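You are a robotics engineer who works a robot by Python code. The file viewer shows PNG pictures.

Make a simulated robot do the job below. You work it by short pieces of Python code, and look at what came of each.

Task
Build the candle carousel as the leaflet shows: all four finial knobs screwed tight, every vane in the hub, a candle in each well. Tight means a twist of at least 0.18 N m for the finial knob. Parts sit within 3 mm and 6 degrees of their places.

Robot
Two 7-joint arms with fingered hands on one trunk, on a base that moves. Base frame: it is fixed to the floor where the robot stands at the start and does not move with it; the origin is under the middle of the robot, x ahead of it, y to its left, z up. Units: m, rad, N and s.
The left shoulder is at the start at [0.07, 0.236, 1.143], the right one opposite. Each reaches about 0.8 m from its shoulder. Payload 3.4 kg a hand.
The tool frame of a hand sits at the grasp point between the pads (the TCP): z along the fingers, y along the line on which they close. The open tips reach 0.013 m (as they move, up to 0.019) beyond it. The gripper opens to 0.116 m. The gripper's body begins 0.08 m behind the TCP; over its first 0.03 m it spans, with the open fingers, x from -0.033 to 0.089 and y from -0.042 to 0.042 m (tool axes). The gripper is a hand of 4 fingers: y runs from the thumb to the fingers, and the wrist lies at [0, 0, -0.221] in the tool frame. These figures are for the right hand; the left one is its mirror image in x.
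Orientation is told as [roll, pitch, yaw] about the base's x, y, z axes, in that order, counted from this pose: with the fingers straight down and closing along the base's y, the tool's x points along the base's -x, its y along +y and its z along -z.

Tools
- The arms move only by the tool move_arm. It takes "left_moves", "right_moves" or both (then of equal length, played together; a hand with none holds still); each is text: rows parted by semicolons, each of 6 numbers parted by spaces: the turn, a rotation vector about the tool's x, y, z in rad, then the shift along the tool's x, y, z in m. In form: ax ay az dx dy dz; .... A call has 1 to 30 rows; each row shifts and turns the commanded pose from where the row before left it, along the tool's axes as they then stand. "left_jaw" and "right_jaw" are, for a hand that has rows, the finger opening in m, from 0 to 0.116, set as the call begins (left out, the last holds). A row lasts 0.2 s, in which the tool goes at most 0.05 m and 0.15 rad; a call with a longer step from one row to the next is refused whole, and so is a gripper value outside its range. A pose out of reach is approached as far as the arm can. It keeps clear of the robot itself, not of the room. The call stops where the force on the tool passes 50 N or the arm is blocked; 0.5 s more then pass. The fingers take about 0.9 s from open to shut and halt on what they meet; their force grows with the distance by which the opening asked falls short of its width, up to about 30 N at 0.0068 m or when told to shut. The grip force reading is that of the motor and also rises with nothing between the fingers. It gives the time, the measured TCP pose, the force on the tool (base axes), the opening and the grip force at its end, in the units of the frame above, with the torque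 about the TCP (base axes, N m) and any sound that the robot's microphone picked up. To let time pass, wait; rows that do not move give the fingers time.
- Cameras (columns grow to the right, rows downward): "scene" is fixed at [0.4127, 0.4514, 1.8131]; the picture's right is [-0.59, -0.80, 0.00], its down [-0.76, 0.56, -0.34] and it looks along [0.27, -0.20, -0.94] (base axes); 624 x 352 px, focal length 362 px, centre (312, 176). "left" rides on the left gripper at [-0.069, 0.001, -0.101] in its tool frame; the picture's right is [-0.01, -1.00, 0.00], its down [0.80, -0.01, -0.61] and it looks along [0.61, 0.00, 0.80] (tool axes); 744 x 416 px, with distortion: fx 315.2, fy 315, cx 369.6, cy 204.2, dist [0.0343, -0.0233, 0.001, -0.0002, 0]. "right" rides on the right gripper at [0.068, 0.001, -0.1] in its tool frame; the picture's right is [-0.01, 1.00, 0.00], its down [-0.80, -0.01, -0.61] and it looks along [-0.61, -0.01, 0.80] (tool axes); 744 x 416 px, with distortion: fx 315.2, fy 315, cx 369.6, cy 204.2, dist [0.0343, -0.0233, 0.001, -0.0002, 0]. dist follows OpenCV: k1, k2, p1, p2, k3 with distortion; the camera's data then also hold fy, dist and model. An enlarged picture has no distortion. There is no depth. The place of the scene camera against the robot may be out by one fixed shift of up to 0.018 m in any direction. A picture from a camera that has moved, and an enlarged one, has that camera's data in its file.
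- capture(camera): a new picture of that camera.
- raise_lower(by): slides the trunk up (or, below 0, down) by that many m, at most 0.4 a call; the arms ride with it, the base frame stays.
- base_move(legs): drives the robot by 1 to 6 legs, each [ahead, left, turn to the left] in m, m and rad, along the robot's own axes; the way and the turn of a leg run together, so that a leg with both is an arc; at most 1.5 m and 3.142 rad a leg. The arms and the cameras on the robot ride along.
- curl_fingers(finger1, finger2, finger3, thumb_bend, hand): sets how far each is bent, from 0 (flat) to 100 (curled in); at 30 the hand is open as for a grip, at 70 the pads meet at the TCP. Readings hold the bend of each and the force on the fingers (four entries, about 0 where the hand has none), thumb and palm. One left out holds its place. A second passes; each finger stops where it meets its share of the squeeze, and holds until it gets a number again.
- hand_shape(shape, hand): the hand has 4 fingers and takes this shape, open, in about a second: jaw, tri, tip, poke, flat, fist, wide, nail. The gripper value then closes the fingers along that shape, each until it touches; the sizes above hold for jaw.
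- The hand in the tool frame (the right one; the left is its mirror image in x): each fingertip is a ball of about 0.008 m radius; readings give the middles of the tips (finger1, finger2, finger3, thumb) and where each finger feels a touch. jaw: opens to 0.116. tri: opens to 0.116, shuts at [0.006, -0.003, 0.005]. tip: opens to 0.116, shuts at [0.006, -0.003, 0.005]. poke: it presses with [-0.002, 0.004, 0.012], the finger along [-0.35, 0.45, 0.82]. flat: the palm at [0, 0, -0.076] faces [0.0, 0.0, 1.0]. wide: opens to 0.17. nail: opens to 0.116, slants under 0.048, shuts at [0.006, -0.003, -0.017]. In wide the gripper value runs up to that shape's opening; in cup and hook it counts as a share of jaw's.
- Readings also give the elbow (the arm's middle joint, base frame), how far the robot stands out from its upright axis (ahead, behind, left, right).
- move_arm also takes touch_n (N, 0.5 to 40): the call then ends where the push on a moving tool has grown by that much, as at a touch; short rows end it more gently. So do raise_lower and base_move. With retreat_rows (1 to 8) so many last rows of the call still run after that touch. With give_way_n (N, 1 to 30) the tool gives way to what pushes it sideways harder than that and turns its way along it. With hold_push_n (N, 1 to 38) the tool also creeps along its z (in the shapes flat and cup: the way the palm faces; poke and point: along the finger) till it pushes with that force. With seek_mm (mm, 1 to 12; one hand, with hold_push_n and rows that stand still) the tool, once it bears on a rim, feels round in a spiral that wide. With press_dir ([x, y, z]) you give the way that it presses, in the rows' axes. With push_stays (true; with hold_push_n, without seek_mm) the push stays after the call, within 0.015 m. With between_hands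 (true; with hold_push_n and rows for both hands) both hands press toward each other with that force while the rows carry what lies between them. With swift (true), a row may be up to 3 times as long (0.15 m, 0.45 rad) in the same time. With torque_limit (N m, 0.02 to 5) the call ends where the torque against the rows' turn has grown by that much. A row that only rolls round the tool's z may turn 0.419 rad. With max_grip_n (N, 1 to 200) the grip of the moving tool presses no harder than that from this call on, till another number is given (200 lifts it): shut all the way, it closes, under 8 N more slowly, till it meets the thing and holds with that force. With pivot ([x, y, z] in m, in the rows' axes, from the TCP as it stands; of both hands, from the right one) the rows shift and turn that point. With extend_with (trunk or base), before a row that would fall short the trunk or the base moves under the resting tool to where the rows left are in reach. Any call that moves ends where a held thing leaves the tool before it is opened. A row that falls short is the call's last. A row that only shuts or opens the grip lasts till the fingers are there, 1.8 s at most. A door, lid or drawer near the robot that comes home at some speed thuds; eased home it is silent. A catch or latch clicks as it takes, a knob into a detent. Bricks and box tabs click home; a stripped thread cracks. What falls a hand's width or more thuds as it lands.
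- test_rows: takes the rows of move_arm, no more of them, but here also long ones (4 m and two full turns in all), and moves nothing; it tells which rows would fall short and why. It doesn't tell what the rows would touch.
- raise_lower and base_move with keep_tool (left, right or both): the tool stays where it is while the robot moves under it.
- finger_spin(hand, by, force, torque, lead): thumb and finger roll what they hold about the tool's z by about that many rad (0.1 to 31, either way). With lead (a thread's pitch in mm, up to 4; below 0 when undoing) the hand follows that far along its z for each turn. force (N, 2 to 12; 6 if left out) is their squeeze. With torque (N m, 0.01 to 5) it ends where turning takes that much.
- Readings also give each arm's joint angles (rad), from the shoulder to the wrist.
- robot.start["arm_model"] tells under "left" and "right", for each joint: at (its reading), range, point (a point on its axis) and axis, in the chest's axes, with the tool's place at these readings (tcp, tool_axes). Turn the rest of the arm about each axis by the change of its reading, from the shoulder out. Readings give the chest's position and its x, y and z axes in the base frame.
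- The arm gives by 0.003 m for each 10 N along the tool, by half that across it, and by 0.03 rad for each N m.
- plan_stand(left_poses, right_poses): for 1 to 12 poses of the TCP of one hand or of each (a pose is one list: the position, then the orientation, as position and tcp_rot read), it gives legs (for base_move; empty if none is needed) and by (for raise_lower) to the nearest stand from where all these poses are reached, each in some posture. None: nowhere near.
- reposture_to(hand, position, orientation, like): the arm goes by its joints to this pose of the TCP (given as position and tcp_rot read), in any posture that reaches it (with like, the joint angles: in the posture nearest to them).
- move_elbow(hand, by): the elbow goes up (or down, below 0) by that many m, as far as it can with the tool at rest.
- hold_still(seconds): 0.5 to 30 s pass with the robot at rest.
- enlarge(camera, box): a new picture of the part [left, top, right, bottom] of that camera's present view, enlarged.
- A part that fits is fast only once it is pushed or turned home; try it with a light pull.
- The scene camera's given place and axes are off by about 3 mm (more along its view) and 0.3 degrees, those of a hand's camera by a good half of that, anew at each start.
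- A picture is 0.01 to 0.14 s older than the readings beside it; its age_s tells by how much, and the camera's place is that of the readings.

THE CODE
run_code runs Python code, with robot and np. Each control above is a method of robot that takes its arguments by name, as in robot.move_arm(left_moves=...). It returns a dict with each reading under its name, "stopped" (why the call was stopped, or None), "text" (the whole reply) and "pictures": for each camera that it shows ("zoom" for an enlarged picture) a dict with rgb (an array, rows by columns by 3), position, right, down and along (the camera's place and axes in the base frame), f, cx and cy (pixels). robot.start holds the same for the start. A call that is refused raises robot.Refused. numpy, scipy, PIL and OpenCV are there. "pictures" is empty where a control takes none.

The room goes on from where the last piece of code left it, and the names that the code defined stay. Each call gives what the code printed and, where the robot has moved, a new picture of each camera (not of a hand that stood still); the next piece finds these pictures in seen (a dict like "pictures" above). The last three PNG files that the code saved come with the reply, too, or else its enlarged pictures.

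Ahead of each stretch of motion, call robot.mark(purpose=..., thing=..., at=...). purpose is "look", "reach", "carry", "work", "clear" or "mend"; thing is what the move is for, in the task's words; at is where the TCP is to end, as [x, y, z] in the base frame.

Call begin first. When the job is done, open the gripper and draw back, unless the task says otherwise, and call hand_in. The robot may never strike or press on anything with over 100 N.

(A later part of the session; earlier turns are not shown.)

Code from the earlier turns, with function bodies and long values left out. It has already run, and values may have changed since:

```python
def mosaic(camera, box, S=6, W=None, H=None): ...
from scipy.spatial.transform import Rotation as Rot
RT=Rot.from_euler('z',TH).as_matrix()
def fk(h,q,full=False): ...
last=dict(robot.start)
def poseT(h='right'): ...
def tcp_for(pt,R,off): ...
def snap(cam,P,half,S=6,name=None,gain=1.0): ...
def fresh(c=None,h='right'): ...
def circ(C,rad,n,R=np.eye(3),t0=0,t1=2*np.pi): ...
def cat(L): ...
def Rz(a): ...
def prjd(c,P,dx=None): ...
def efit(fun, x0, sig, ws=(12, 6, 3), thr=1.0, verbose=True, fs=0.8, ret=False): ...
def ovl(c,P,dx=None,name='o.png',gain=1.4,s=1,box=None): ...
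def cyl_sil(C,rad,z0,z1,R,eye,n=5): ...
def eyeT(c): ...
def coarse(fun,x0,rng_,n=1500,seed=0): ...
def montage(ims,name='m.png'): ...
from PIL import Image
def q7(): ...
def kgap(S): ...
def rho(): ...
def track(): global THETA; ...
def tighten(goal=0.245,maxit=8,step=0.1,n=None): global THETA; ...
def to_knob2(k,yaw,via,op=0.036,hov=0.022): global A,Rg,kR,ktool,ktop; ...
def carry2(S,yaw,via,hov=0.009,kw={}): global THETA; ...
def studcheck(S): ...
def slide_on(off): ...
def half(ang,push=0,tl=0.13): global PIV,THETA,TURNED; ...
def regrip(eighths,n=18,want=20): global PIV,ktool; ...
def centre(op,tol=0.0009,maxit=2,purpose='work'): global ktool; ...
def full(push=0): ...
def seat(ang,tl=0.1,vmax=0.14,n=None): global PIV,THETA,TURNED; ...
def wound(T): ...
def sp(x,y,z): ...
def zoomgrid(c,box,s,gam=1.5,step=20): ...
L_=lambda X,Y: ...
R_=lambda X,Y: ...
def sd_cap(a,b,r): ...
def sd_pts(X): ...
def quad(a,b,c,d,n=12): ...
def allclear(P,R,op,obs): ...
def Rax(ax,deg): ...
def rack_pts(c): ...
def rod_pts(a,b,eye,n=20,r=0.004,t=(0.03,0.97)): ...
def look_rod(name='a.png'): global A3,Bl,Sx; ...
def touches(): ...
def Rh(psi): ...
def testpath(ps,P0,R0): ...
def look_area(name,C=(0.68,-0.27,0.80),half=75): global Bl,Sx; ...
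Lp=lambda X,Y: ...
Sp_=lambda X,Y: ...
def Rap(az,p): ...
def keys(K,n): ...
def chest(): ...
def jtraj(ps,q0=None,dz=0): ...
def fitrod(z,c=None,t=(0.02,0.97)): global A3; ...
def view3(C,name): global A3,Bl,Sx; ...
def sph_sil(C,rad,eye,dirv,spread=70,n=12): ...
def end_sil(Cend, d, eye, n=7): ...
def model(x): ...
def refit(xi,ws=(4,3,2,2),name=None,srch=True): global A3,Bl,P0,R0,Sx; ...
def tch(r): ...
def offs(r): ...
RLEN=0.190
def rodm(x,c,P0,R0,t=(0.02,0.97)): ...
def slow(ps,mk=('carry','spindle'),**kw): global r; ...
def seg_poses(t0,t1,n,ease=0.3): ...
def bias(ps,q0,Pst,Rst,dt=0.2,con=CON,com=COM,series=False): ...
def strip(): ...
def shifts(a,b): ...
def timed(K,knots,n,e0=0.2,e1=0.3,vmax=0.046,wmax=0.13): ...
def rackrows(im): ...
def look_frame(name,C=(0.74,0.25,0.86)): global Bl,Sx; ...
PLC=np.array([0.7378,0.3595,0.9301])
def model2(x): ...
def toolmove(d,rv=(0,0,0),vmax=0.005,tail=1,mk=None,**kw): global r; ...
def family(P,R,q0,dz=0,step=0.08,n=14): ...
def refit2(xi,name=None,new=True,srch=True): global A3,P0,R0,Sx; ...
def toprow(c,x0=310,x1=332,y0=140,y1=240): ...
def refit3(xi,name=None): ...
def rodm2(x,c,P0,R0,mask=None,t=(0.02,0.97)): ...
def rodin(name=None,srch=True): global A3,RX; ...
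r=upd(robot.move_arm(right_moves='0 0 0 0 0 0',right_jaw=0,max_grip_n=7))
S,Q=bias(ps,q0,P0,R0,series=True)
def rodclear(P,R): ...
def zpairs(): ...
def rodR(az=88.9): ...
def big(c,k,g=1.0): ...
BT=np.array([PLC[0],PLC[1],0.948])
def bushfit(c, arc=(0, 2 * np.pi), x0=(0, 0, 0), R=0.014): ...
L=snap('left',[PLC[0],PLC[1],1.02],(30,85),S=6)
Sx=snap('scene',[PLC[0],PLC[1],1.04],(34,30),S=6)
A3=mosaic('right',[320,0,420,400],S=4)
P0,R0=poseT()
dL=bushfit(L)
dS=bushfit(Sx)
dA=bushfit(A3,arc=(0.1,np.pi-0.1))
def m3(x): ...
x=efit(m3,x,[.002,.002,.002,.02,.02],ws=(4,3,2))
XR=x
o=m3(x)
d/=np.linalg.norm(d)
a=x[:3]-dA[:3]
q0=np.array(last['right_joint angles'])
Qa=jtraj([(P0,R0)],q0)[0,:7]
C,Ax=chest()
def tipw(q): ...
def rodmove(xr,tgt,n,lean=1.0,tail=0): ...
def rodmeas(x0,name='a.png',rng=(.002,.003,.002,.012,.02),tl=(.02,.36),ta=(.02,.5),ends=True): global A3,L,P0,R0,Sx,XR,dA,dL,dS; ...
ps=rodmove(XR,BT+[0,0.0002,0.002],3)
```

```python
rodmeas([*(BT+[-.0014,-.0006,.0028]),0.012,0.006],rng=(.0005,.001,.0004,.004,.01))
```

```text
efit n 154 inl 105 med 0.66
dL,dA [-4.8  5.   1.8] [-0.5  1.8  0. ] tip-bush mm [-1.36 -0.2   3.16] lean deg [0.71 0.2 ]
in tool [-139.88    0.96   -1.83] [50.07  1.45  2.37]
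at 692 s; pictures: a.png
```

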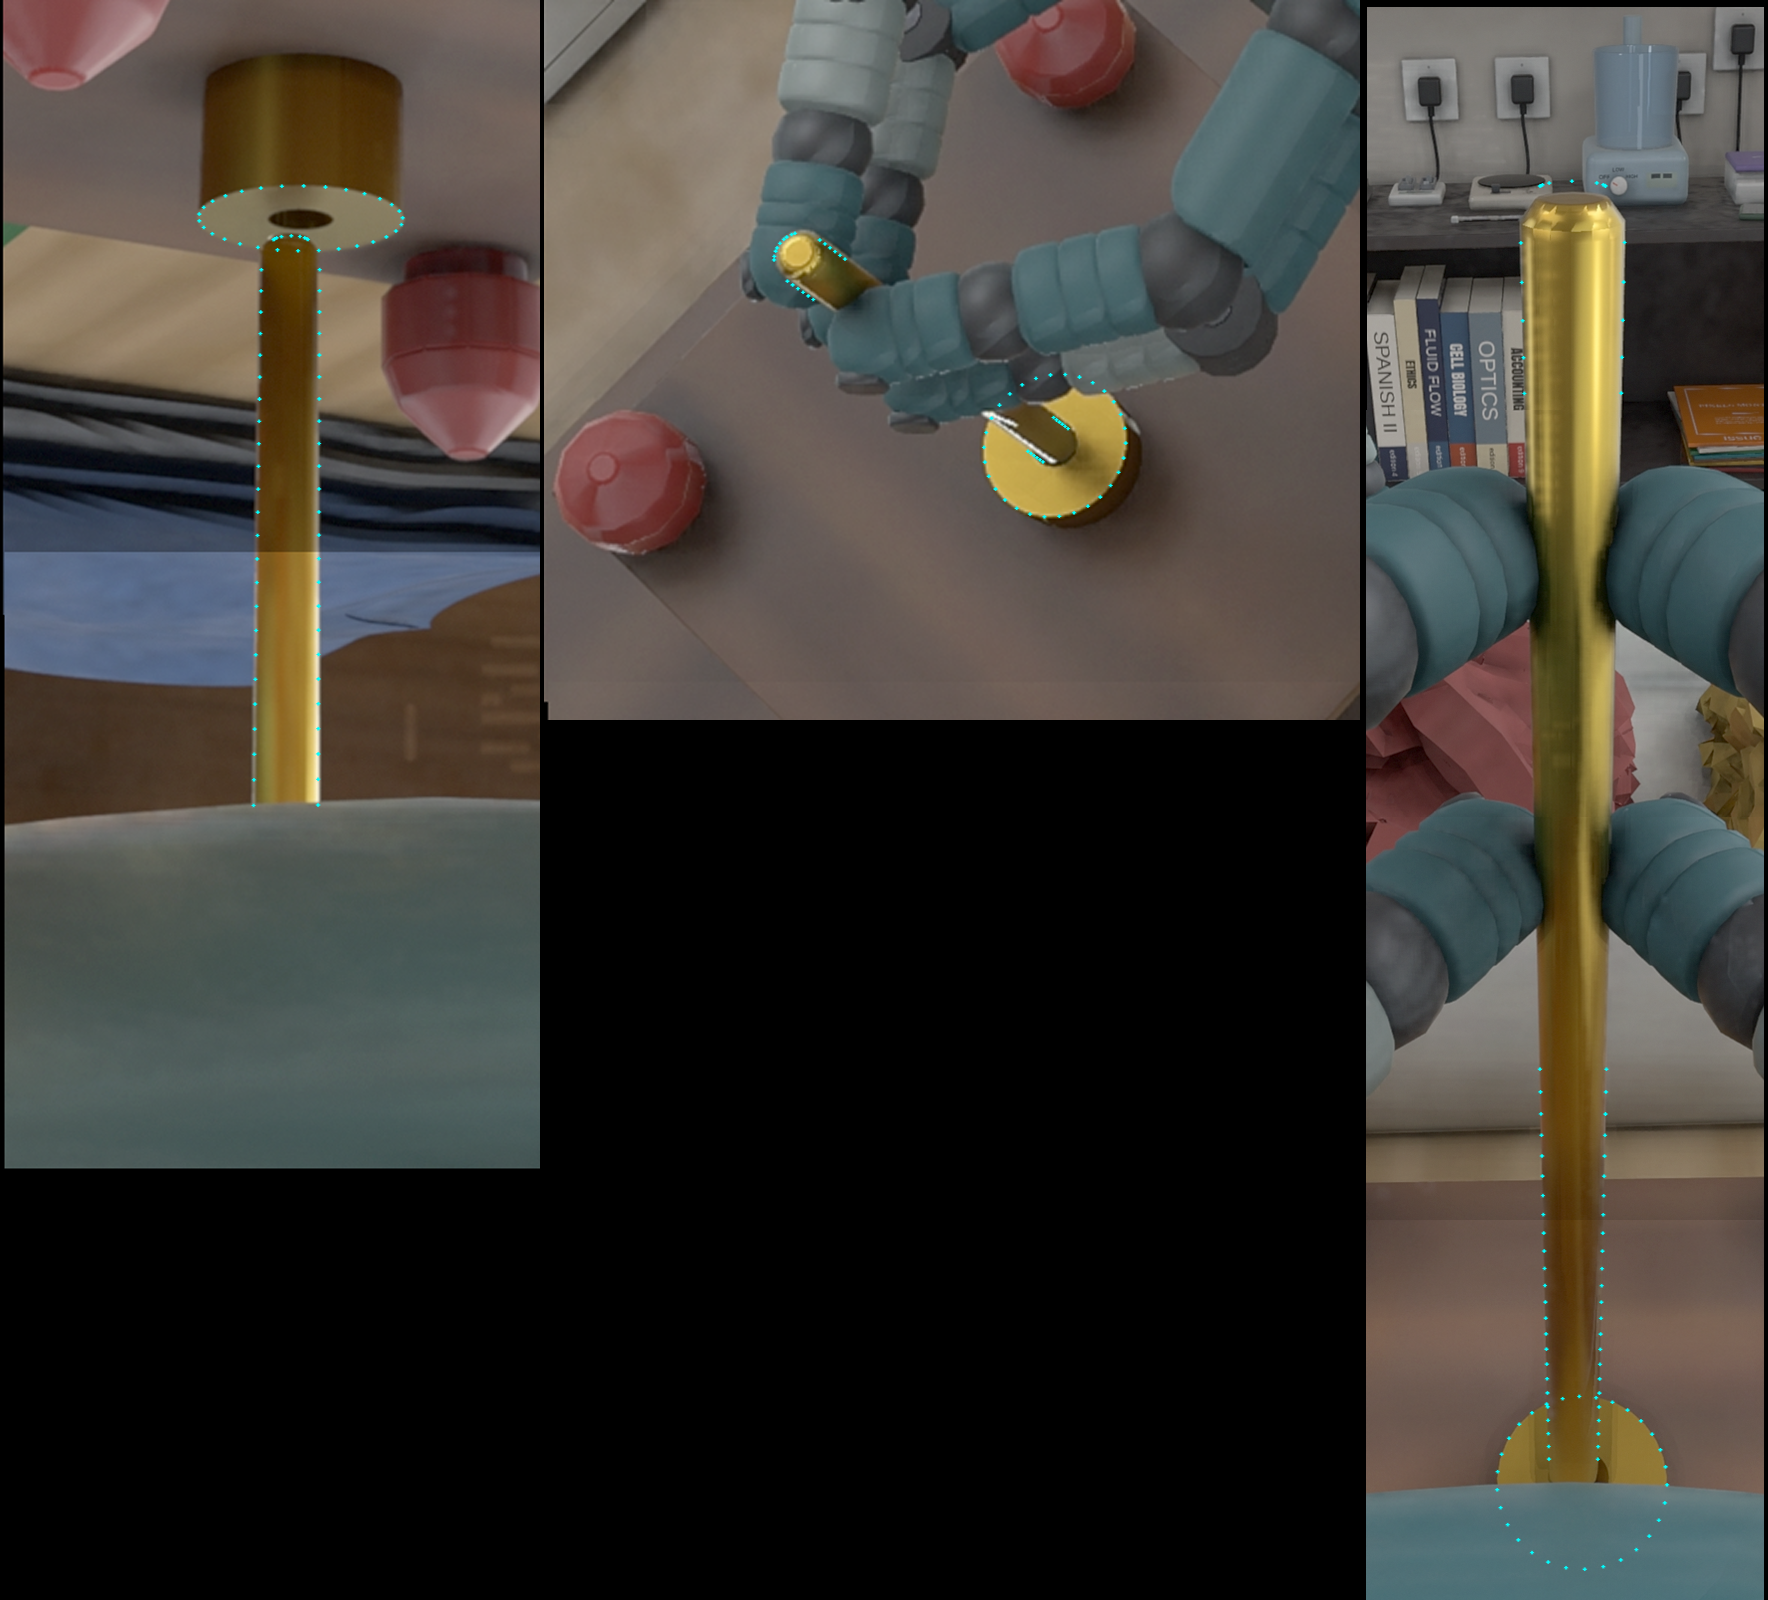

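```python
P0,R0=poseT();dt_=np.array([.00115,.0003,0]);w=np.cross([0,0,-1],dt_)/0.141
ps=[(P0+[0,0,-z],Rot.from_rotvec(w*k).as_matrix()@R0) for z,k in((.0006,.8),(.0018,1),(.0035,1),(.005,1))]
print(ps[-1][1]@[-.141,0,0]-R0@[-.141,0,0])
slow(ps);offs(r);rodmeas([*(BT+[0,0,-.002]),0.004,0.002],rng=(.0015,.0015,.0015,.008,.012),ends=False,tl=(.05,.36),ta=(.05,.5))
```

```text
[ 0.0011  0.0003 -0.    ]
right uvz [0.7373 0.3586 1.087 ] rpy [-164.5   88.6  104.1] w 0.0 gf 7.4 F [0.3 0.3 0.1] M [0.01, 0.01, 0.0] ff [0.0, 0.0, 0.0, 0.0, 0.0, 0.0] q [-0.8   2.41  0.86  2.1   1.09  0.61  2.41] zc 1.0437 t 693.3 stop stopped in row 4 (right hand): the held thing left the tool; the commanded pose is now the measured one
  >> stopped in row 4 (right hand): the held thing left the tool; the commanded pose is now the measured one
touch [None, None, None, None]
efit n 123 inl 79 med 0.74
dL,dA [-4.   3.   1.1] [-1.2  1.5  0. ] tip-bush mm [-0.1  -1.46 -2.36] lean deg [-0.11 -0.55]
in tool [-140.81    2.17   -4.09] [49.17  1.06 -1.54]
at 693 s; pictures: scene, right, a.png
```

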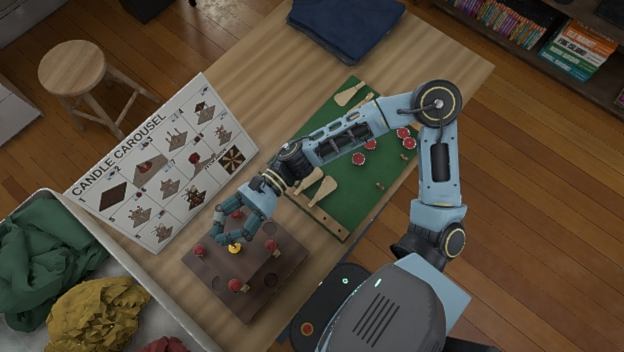

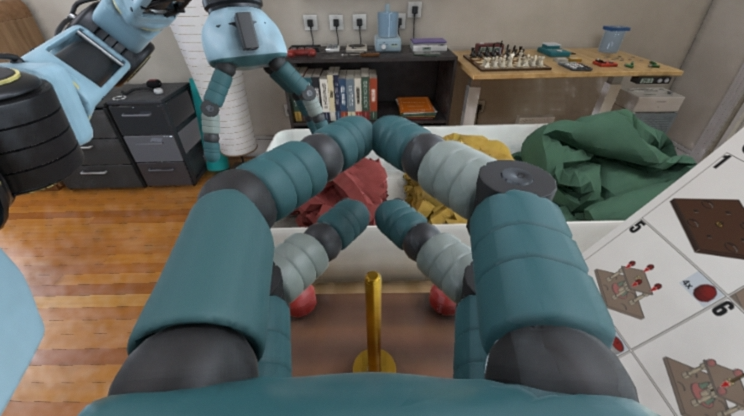

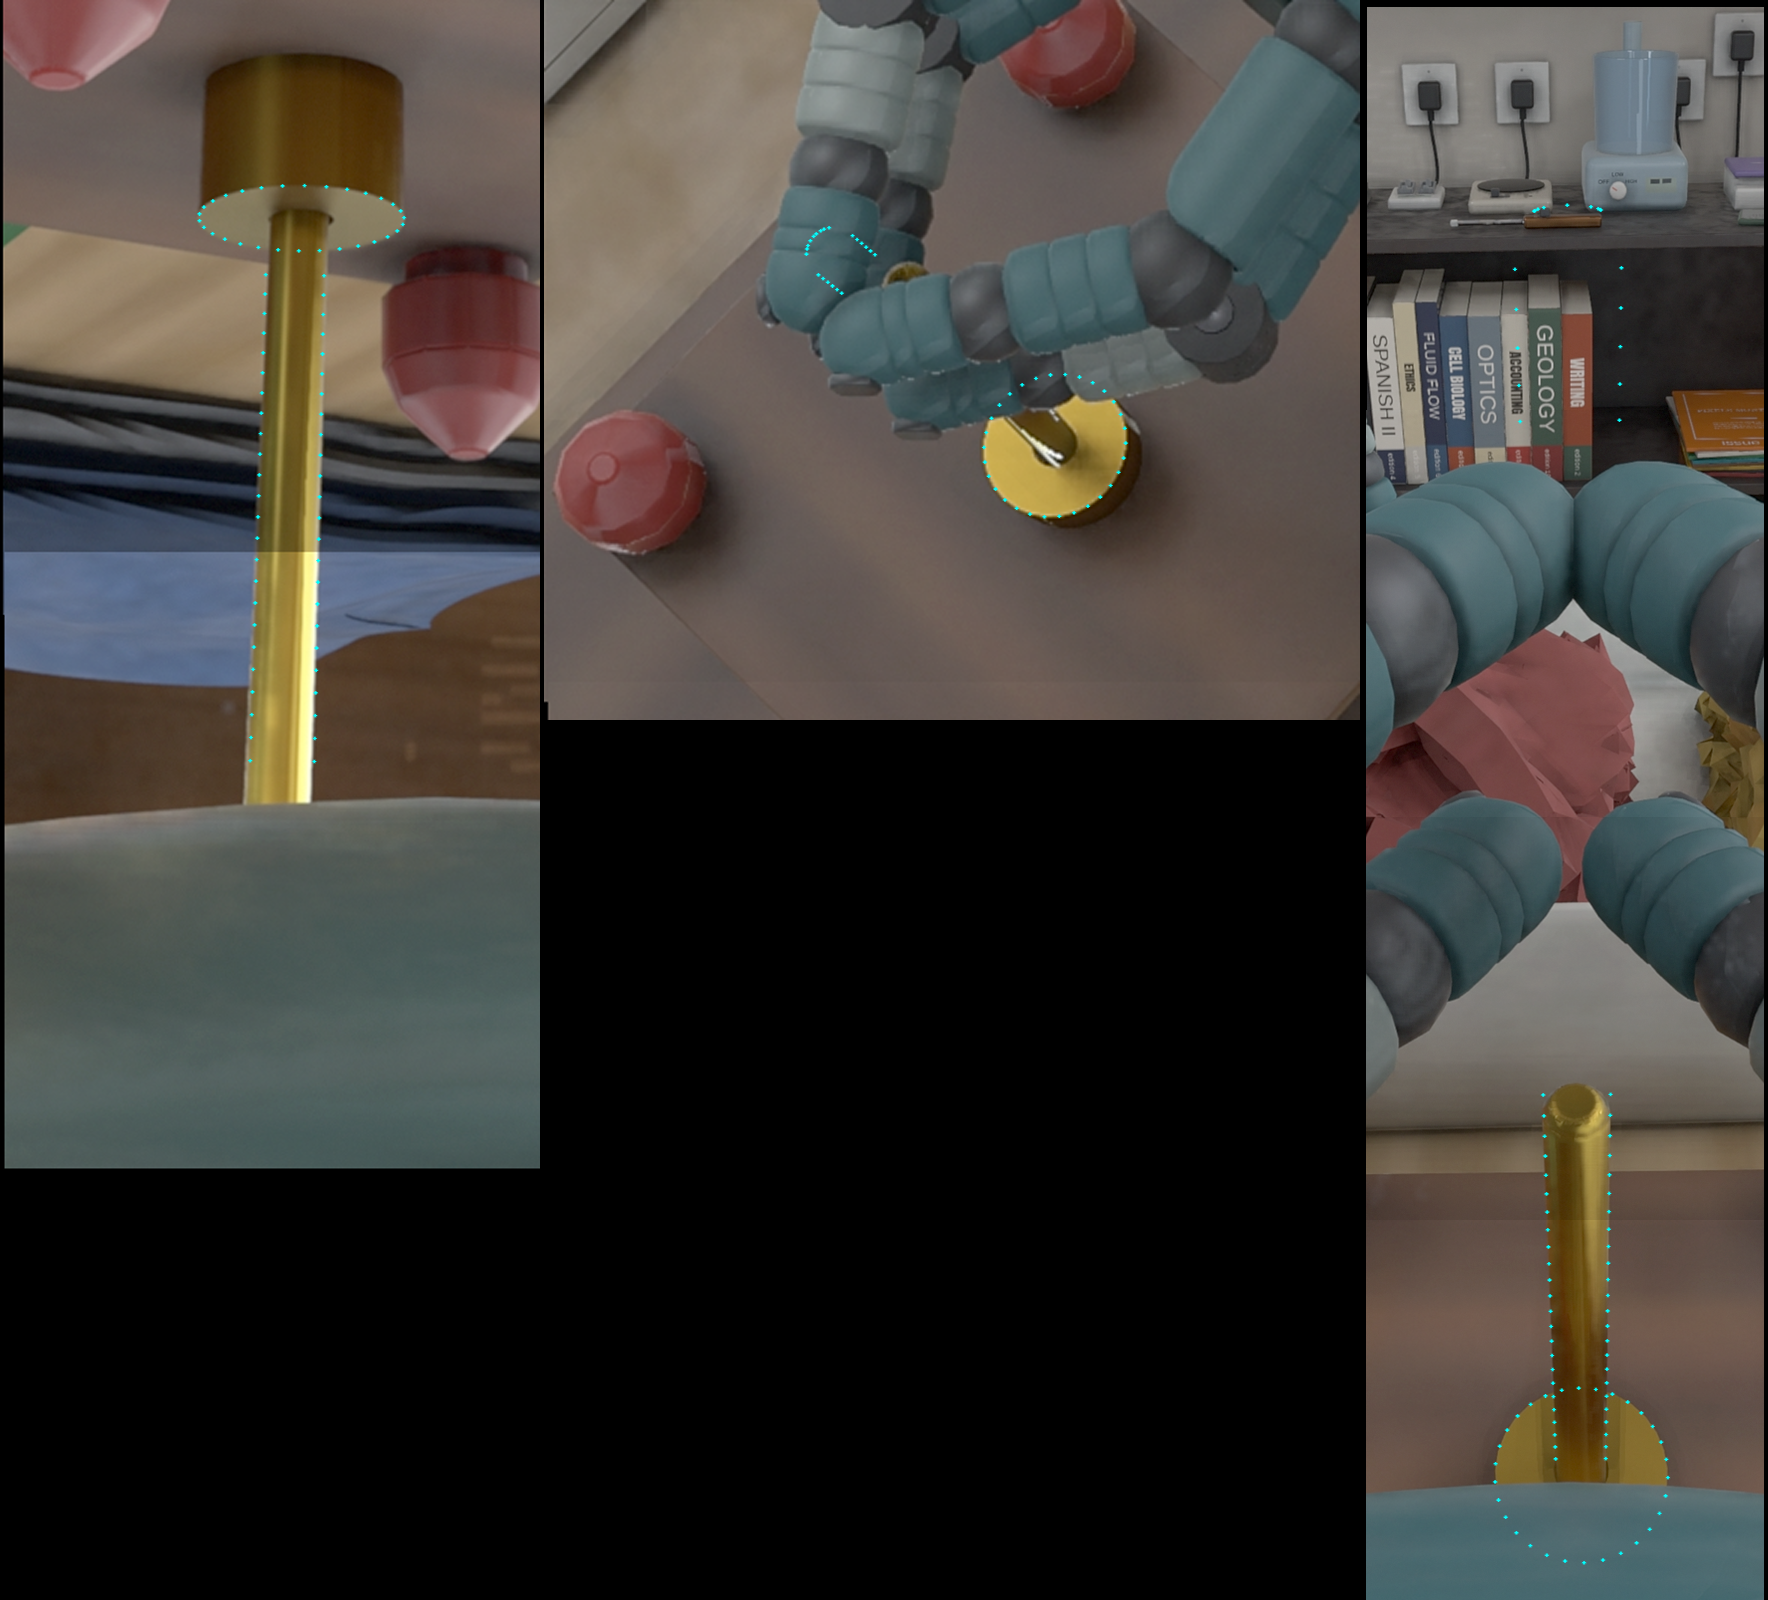

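```python
print(r['text'][:300])
Lb=snap('left',[PLC[0],PLC[1],0.845],(30,36),S=6)
Image.fromarray(big(Lb,3,2.0)).save('a.png')
A3=mosaic('right',[345,255,405,385],S=6);A3['kind']='right';Image.fromarray(big(A3,1.5,1.3)).save('b.png')
Image.fromarray(robot.capture(camera='left')['pictures']['left']['rgb'].astype(np.uint8)).save('c.png')
for z in (1.0,1.01,1.02,1.03,1.035,1.04): print(z,(prjd(A3,np.array([BT[0],BT[1],z]),dA)*1.5).round(0), (prjd(A3,np.array([BT[0],BT[1]-0.002,z]),dA)*1.5).round(0))
print(prjd(Lb,np.array([[BT[0],BT[1],.8447],[BT[0],BT[1],.855]]),dL)*3)
```

```text
clock: 693.3
left_position: [0.4613, 0.7455, 0.9933]
left_tcp_rot: [0.004, 0.292, 2.262]
left_wrist_force: [0.3, -0.6, 0.7]
left_moment: [-0.02, 0.02, 0.01]
left_grip_width: 0.116
left_grasp_force: 0.1
left_shape: jaw
left_bend: [30.0, 30.0, 30.0, 30.0]
left_finger forces: [0.0, 0.0, 0.0, 0.0, 0.0, 
1.0 [[260. 586.]] [[261. 615.]]
1.01 [[260. 486.]] [[261. 515.]]
1.02 [[259. 379.]] [[260. 408.]]
1.03 [[258. 263.]] [[259. 292.]]
1.035 [[258. 202.]] [[259. 231.]]
1.04 [[257. 139.]] [[258. 168.]]
[[572.8405 670.9876]
 [570.6507 785.8316]]
at 693 s; pictures: a.png, b.png, c.png
```

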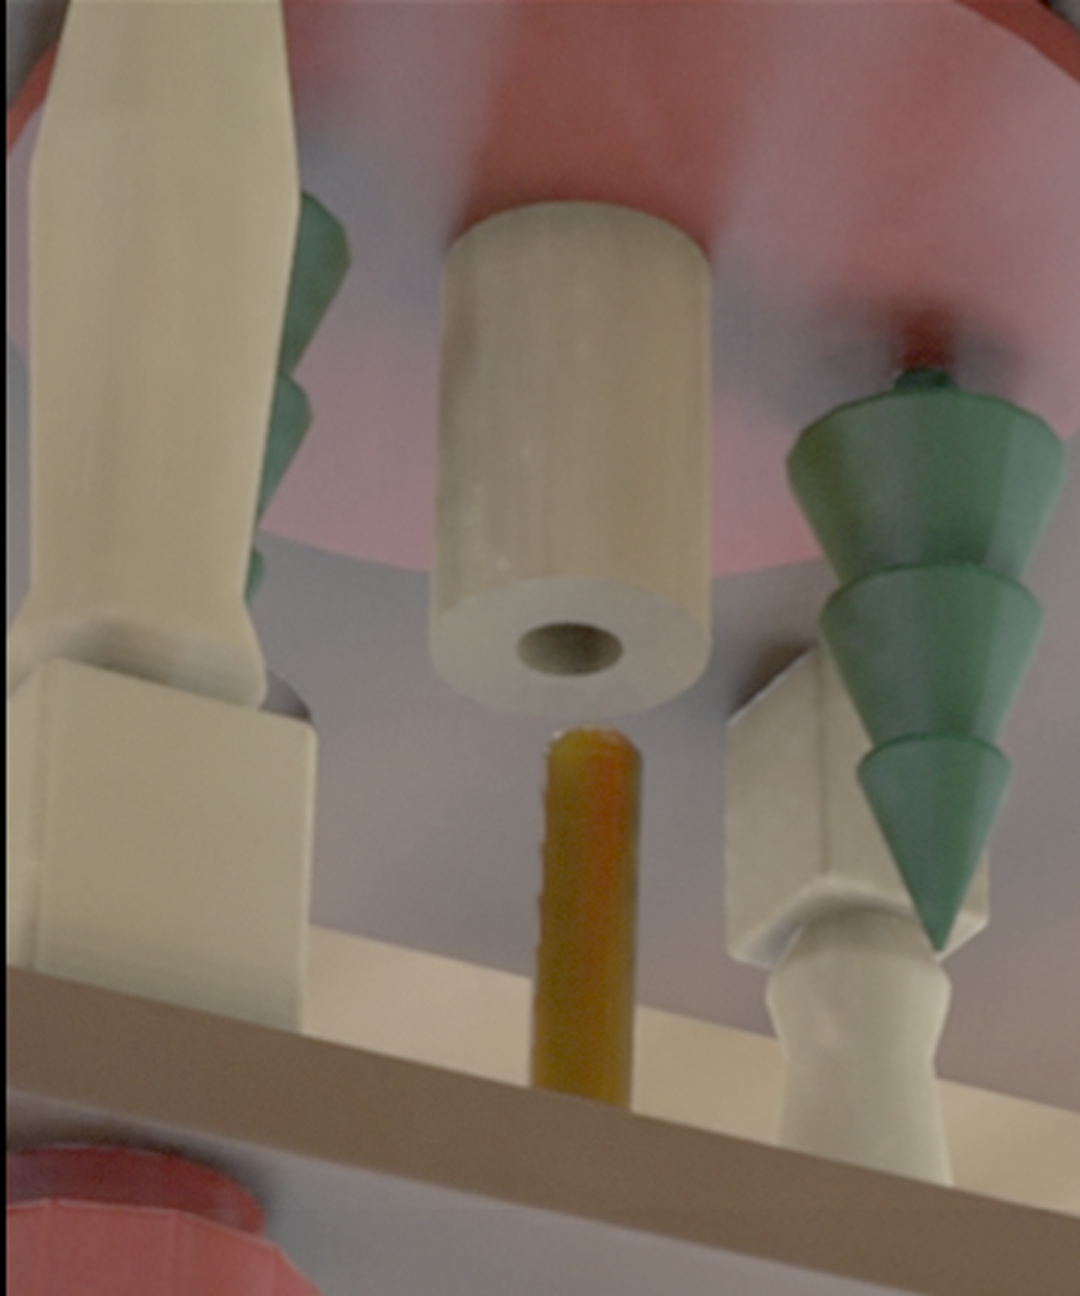

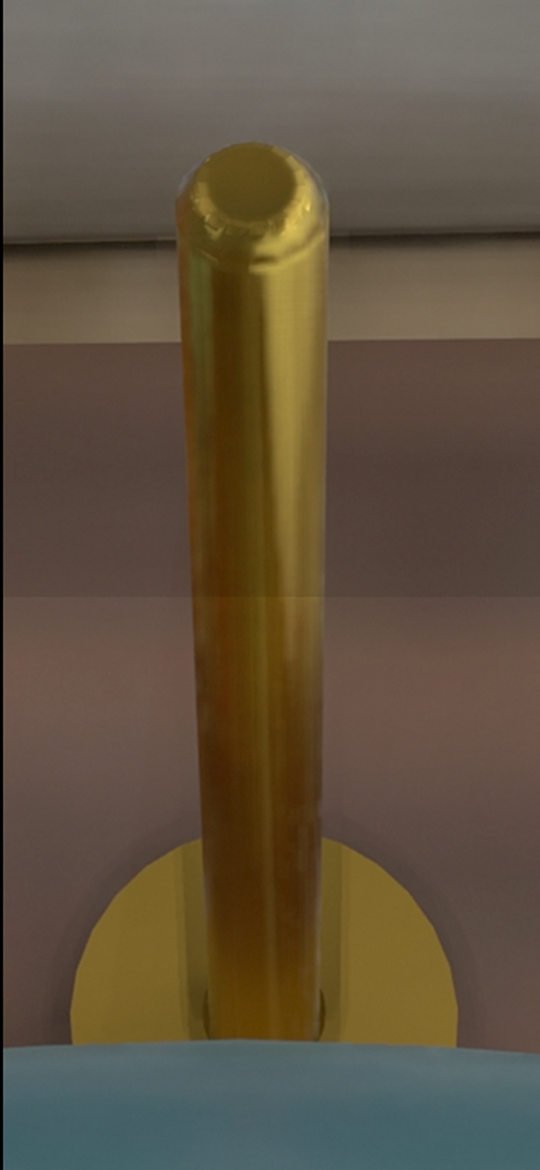

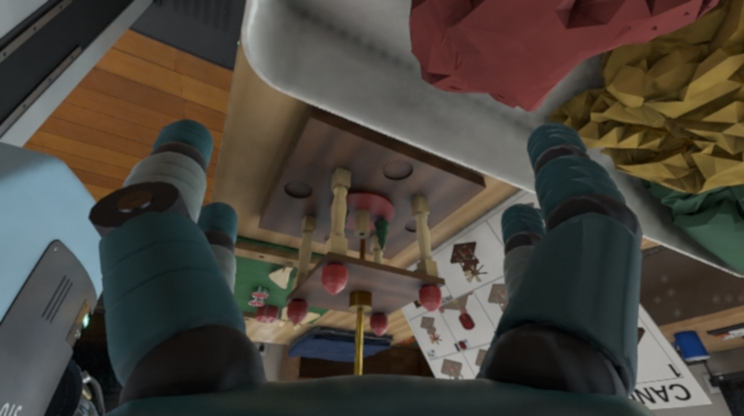

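```python
Lb2=snap('left',[PLC[0],PLC[1],0.845],(30,36),S=6)
Image.fromarray(big(Lb2,2,2.0)).save('a.png')
Sx=snap('scene',[PLC[0],PLC[1],0.98],(40,34),S=6);Image.fromarray(big(Sx,2,1.4)).save('b.png')
print(r['text'][-900:])
```

```text
71, 1.546, 2.046]
right_wrist_force: [0.2, 0.4, 0.1]
right_moment: [0.01, 0.01, 0.0]
right_grip_width: 0.0
right_grasp_force: 7.4
right_shape: tip
right_bend: [70.0, 69.0, 70.0, 70.0]
right_finger forces: [0.0, 0.0, 0.0, 0.0, 0.0, 0.0]
right_fingertips: [[0.0192, 0.0075, 0.0047], [-0.0191, 0.0085, 0.0044], [-0.0183, -0.0088, 0.0052], [0.0195, -0.0067, 0.0054]]
right_joint angles: [-0.798, 2.412, 0.857, 2.098, 1.086, 0.606, 2.409]
right_elbow: [0.5834, 0.0268, 1.1821]
right joints allow a turn about the tool's z of: [0.698, -5.76]
trunk travel left (down, up): [-0.55, 0.39]
robot x, y, heading: [0.2584, 0.3684, 0.228]
stands out: [0.453, 0.263, 0.574, 0.476]
chest position: [0.2598, 0.3682, 1.0437]
chest axes: [[0.9748, 0.2229, -0.0016], [-0.2229, 0.9748, -0.0007], [0.0014, 0.001, 1.0]]
stopped in row 4 (right hand): the held thing left the tool; the commanded pose is now the measured one
at 693 s; pictures: a.png, b.png
```

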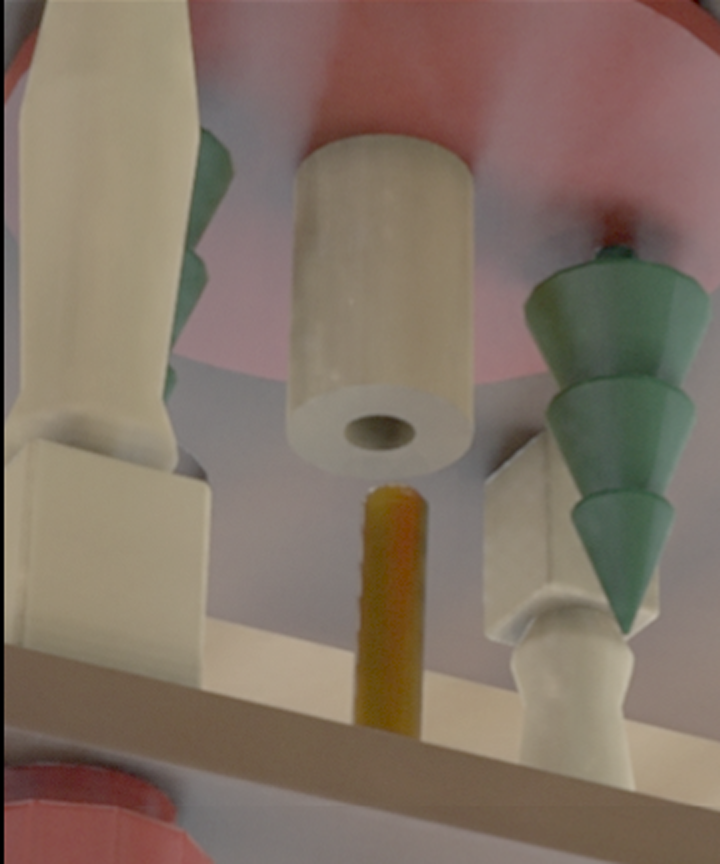

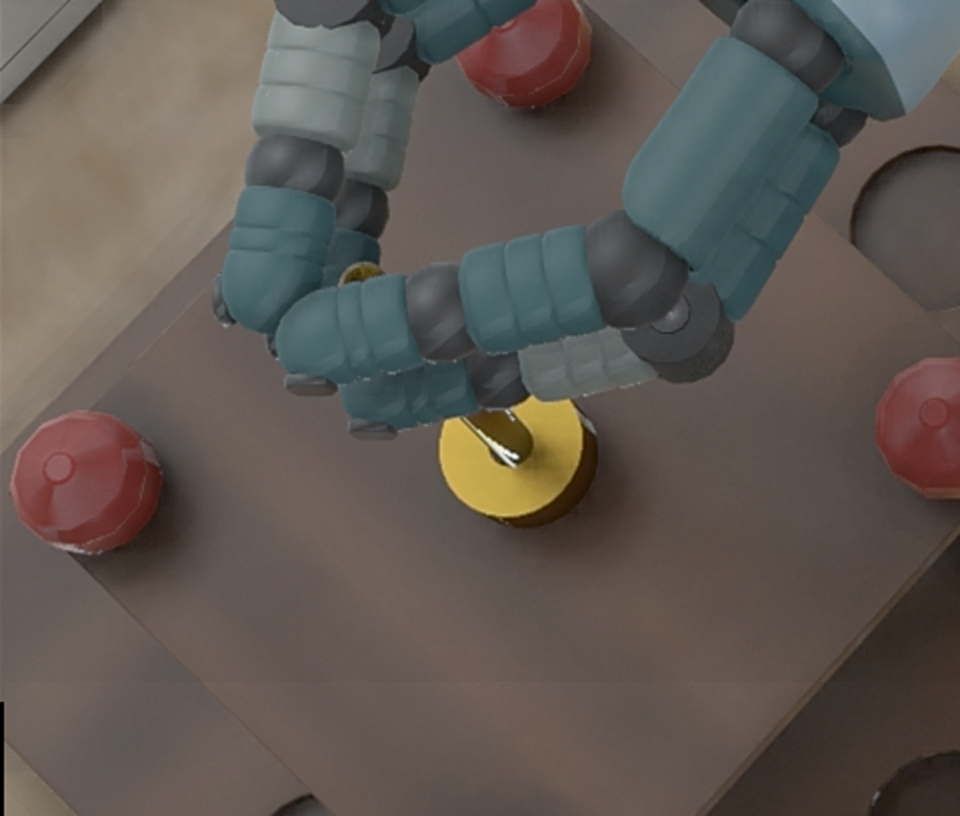

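```python
def rod2(x0,name='a.png',rng=(.002,.005,.003,.02,.05),footvis=True):
    global L,Sx,A3,P0,R0,dL,dA,XR
    L=snap('left',[PLC[0],PLC[1],0.925],(30,100),S=6);Sx=snap('scene',[PLC[0],PLC[1],1.0],(24,24),S=6)
    A3=mosaic('right',[320,200,420,400],S=5);A3['kind']='right';fresh(A3);P0,R0=poseT()
    dL=bushfit(L,x0=[-.004,.003,.001]);dA=bushfit(A3,arc=(0.1,np.pi-0.1),x0=dA[:3])
    def m3(x):
        a=np.array([x[0],x[1],x[2]]);d=np.array([x[3],x[4],1]);d/=np.linalg.norm(d);b=a+d*RLEN;o=[];tz=lambda z:(z-x0[2])/RLEN
        e=eyeT(L)+dL[:3];o.append((L,dL,*cat([rod_pts(a,b,e,14,0.00395,t=(.02,tz(.880))),rod_pts(a,b,e,20,0.00395,t=(tz(.955),tz(1.015))),end_sil(a,-d,e,9)])))
        e=eyeT(A3)+dA[:3];o.append((A3,dA,*cat([rod_pts(a,b,e,24,0.00395,t=(tz(.955),.98)),end_sil(b,d,e,9)])))
        e=eyeT(Sx)+dS[:3];o.append((Sx,dS,*cat([rod_pts(a,b,e,5,0.00395,t=(tz(.951),tz(.965)))])))
        return o
    x=coarse(m3,x0,rng,n=4000);x=efit(m3,x,[.003,.003,.003,.05,.05],ws=(4,3,2));XR=x
    d=np.array([x[3],x[4],1]);d/=np.linalg.norm(d)
    print('dL,dA',(dL[:3]*1000).round(1),(dA[:3]*1000).round(1),'foot-bush mm',((x[:3]-BT)*1000).round(2),'lean deg',np.degrees(x[3:]).round(2),'at bush top',((x[:3]+d*(.948-x[2])-BT)*1000).round(2),'top',x[:3]+d*RLEN)
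    o=m3(x);montage([ovl(q[0],np.vstack([q[2],circ(BT,.014,30)[0],circ([BT[0],BT[1],.8447],.0115,30)[0]]),q[1],None,s=s) for q,s in zip(o,(1.4,1.4,2))],name)
rod2([BT[0]+.001,BT[1]+.002,.851,-.005,-.02])
```

```text
efit n 135 inl 97 med 0.5
dL,dA [-4.   3.   1.2] [-1.2  1.5  0. ] foot-bush mm [  0.71   2.15 -97.67] lean deg [-0.36 -1.67] at bush top [ 0.1  -0.69 -0.04] top [0.7373 0.3561 1.0402]
at 693 s; pictures: a.png
```

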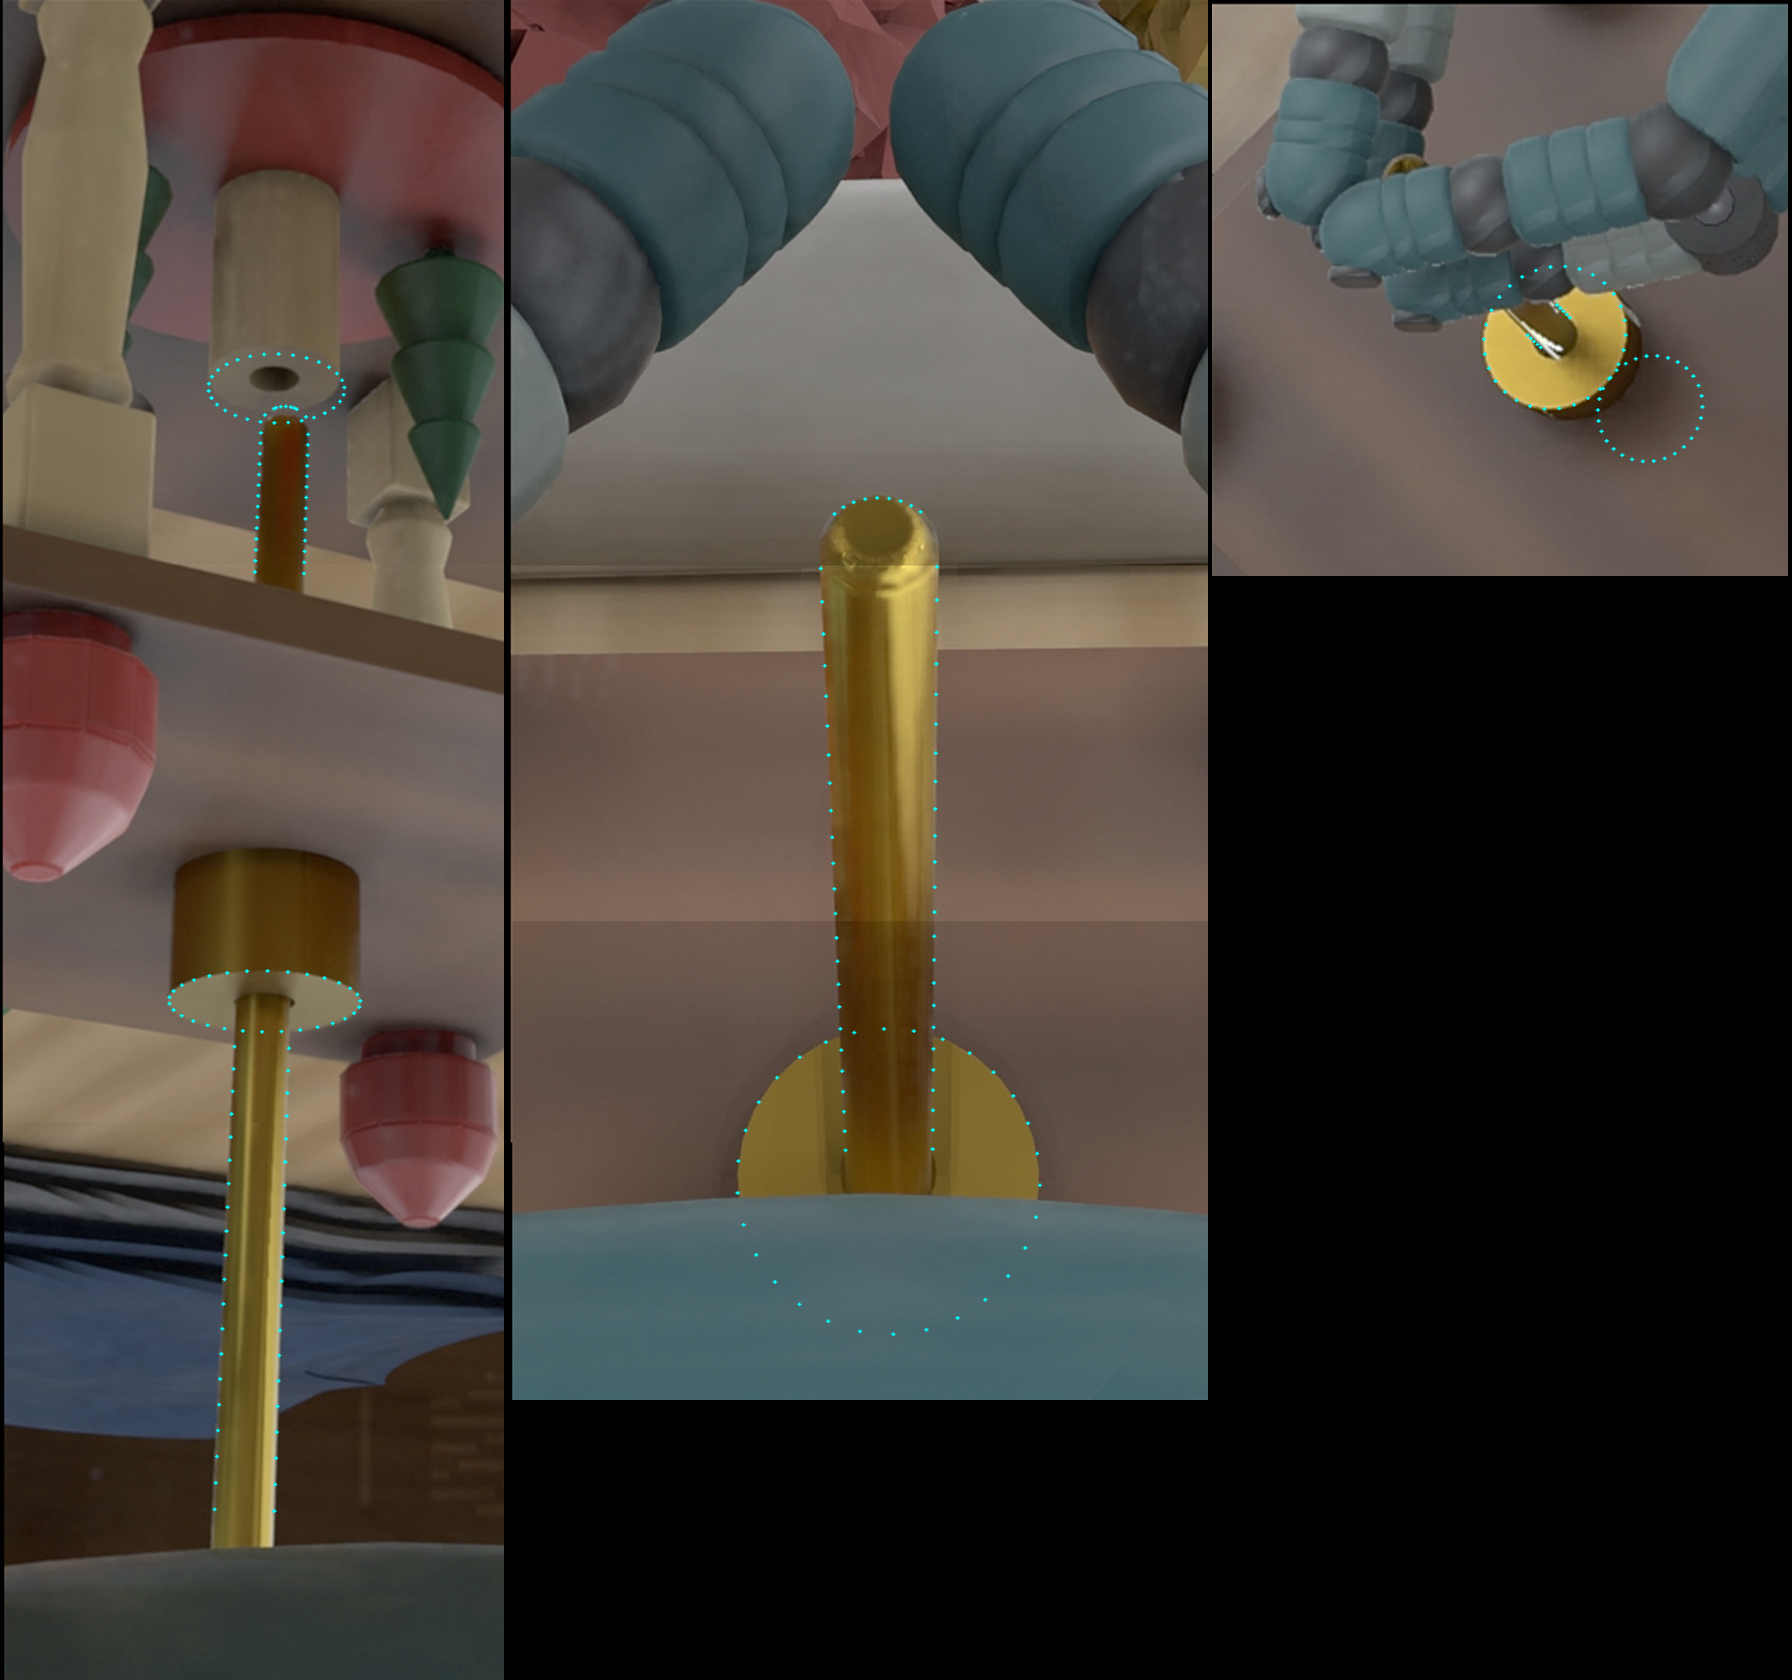

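```python
d=np.array([XR[3],XR[4],1]);G=XR[:3]+d*(1.029-XR[2])-dA[:3]
RF=Rap(88.9,90);PG=tcp_for(G,RF,[-.019,.0011,.0042]);print(PG)
P0,R0=poseT();w=Rot.from_matrix(R0.T@RF).as_rotvec()
s=np.array([.03,.14,.36,.62,.84,.96,1])
ps=[(P0+(PG-P0)*k,R0@Rot.from_rotvec(w*min(1,k*1.5)).as_matrix()) for k in s]
slow(ps,mk=('mend','spindle'),right_jaw=0.03)
rod2(XR,rng=(.0005,.001,.001,.005,.005))
print('rod in tool at pair2',[(R0.T@(XR[:3]+np.array([XR[3],XR[4],1])*(z-XR[2])-dA[:3]-P0)*1000).round(2) for z in(1.029,)])
```

```text
[0.7374 0.3508 1.048 ]
right uvz [0.7392 0.3526 1.0506] rpy [164.   89.9  72.7] w 0.0296 gf 0.2 F [ 0.3 -0.7  0. ] M [0.01, 0.02, 0.0] ff [0.0, 0.0, 0.0, 0.0, 0.0, 0.0] q [-0.87  2.4   0.82  2.11  1.07  0.61  2.31] zc 1.0437 t 695.1 stop None
efit n 128 inl 96 med 0.46
dL,dA [-3.7  2.2  0.9] [-0.8  1.1  0. ] foot-bush mm [  0.62   2.64 -99.45] lean deg [-0.34 -1.8 ] at bush top [ 0.03 -0.48 -0.05] top [0.7373 0.3562 1.0385]
rod in tool at pair2 [array([-17.99,   0.83,   2.51])]
at 695 s; pictures: scene, right, a.png
```

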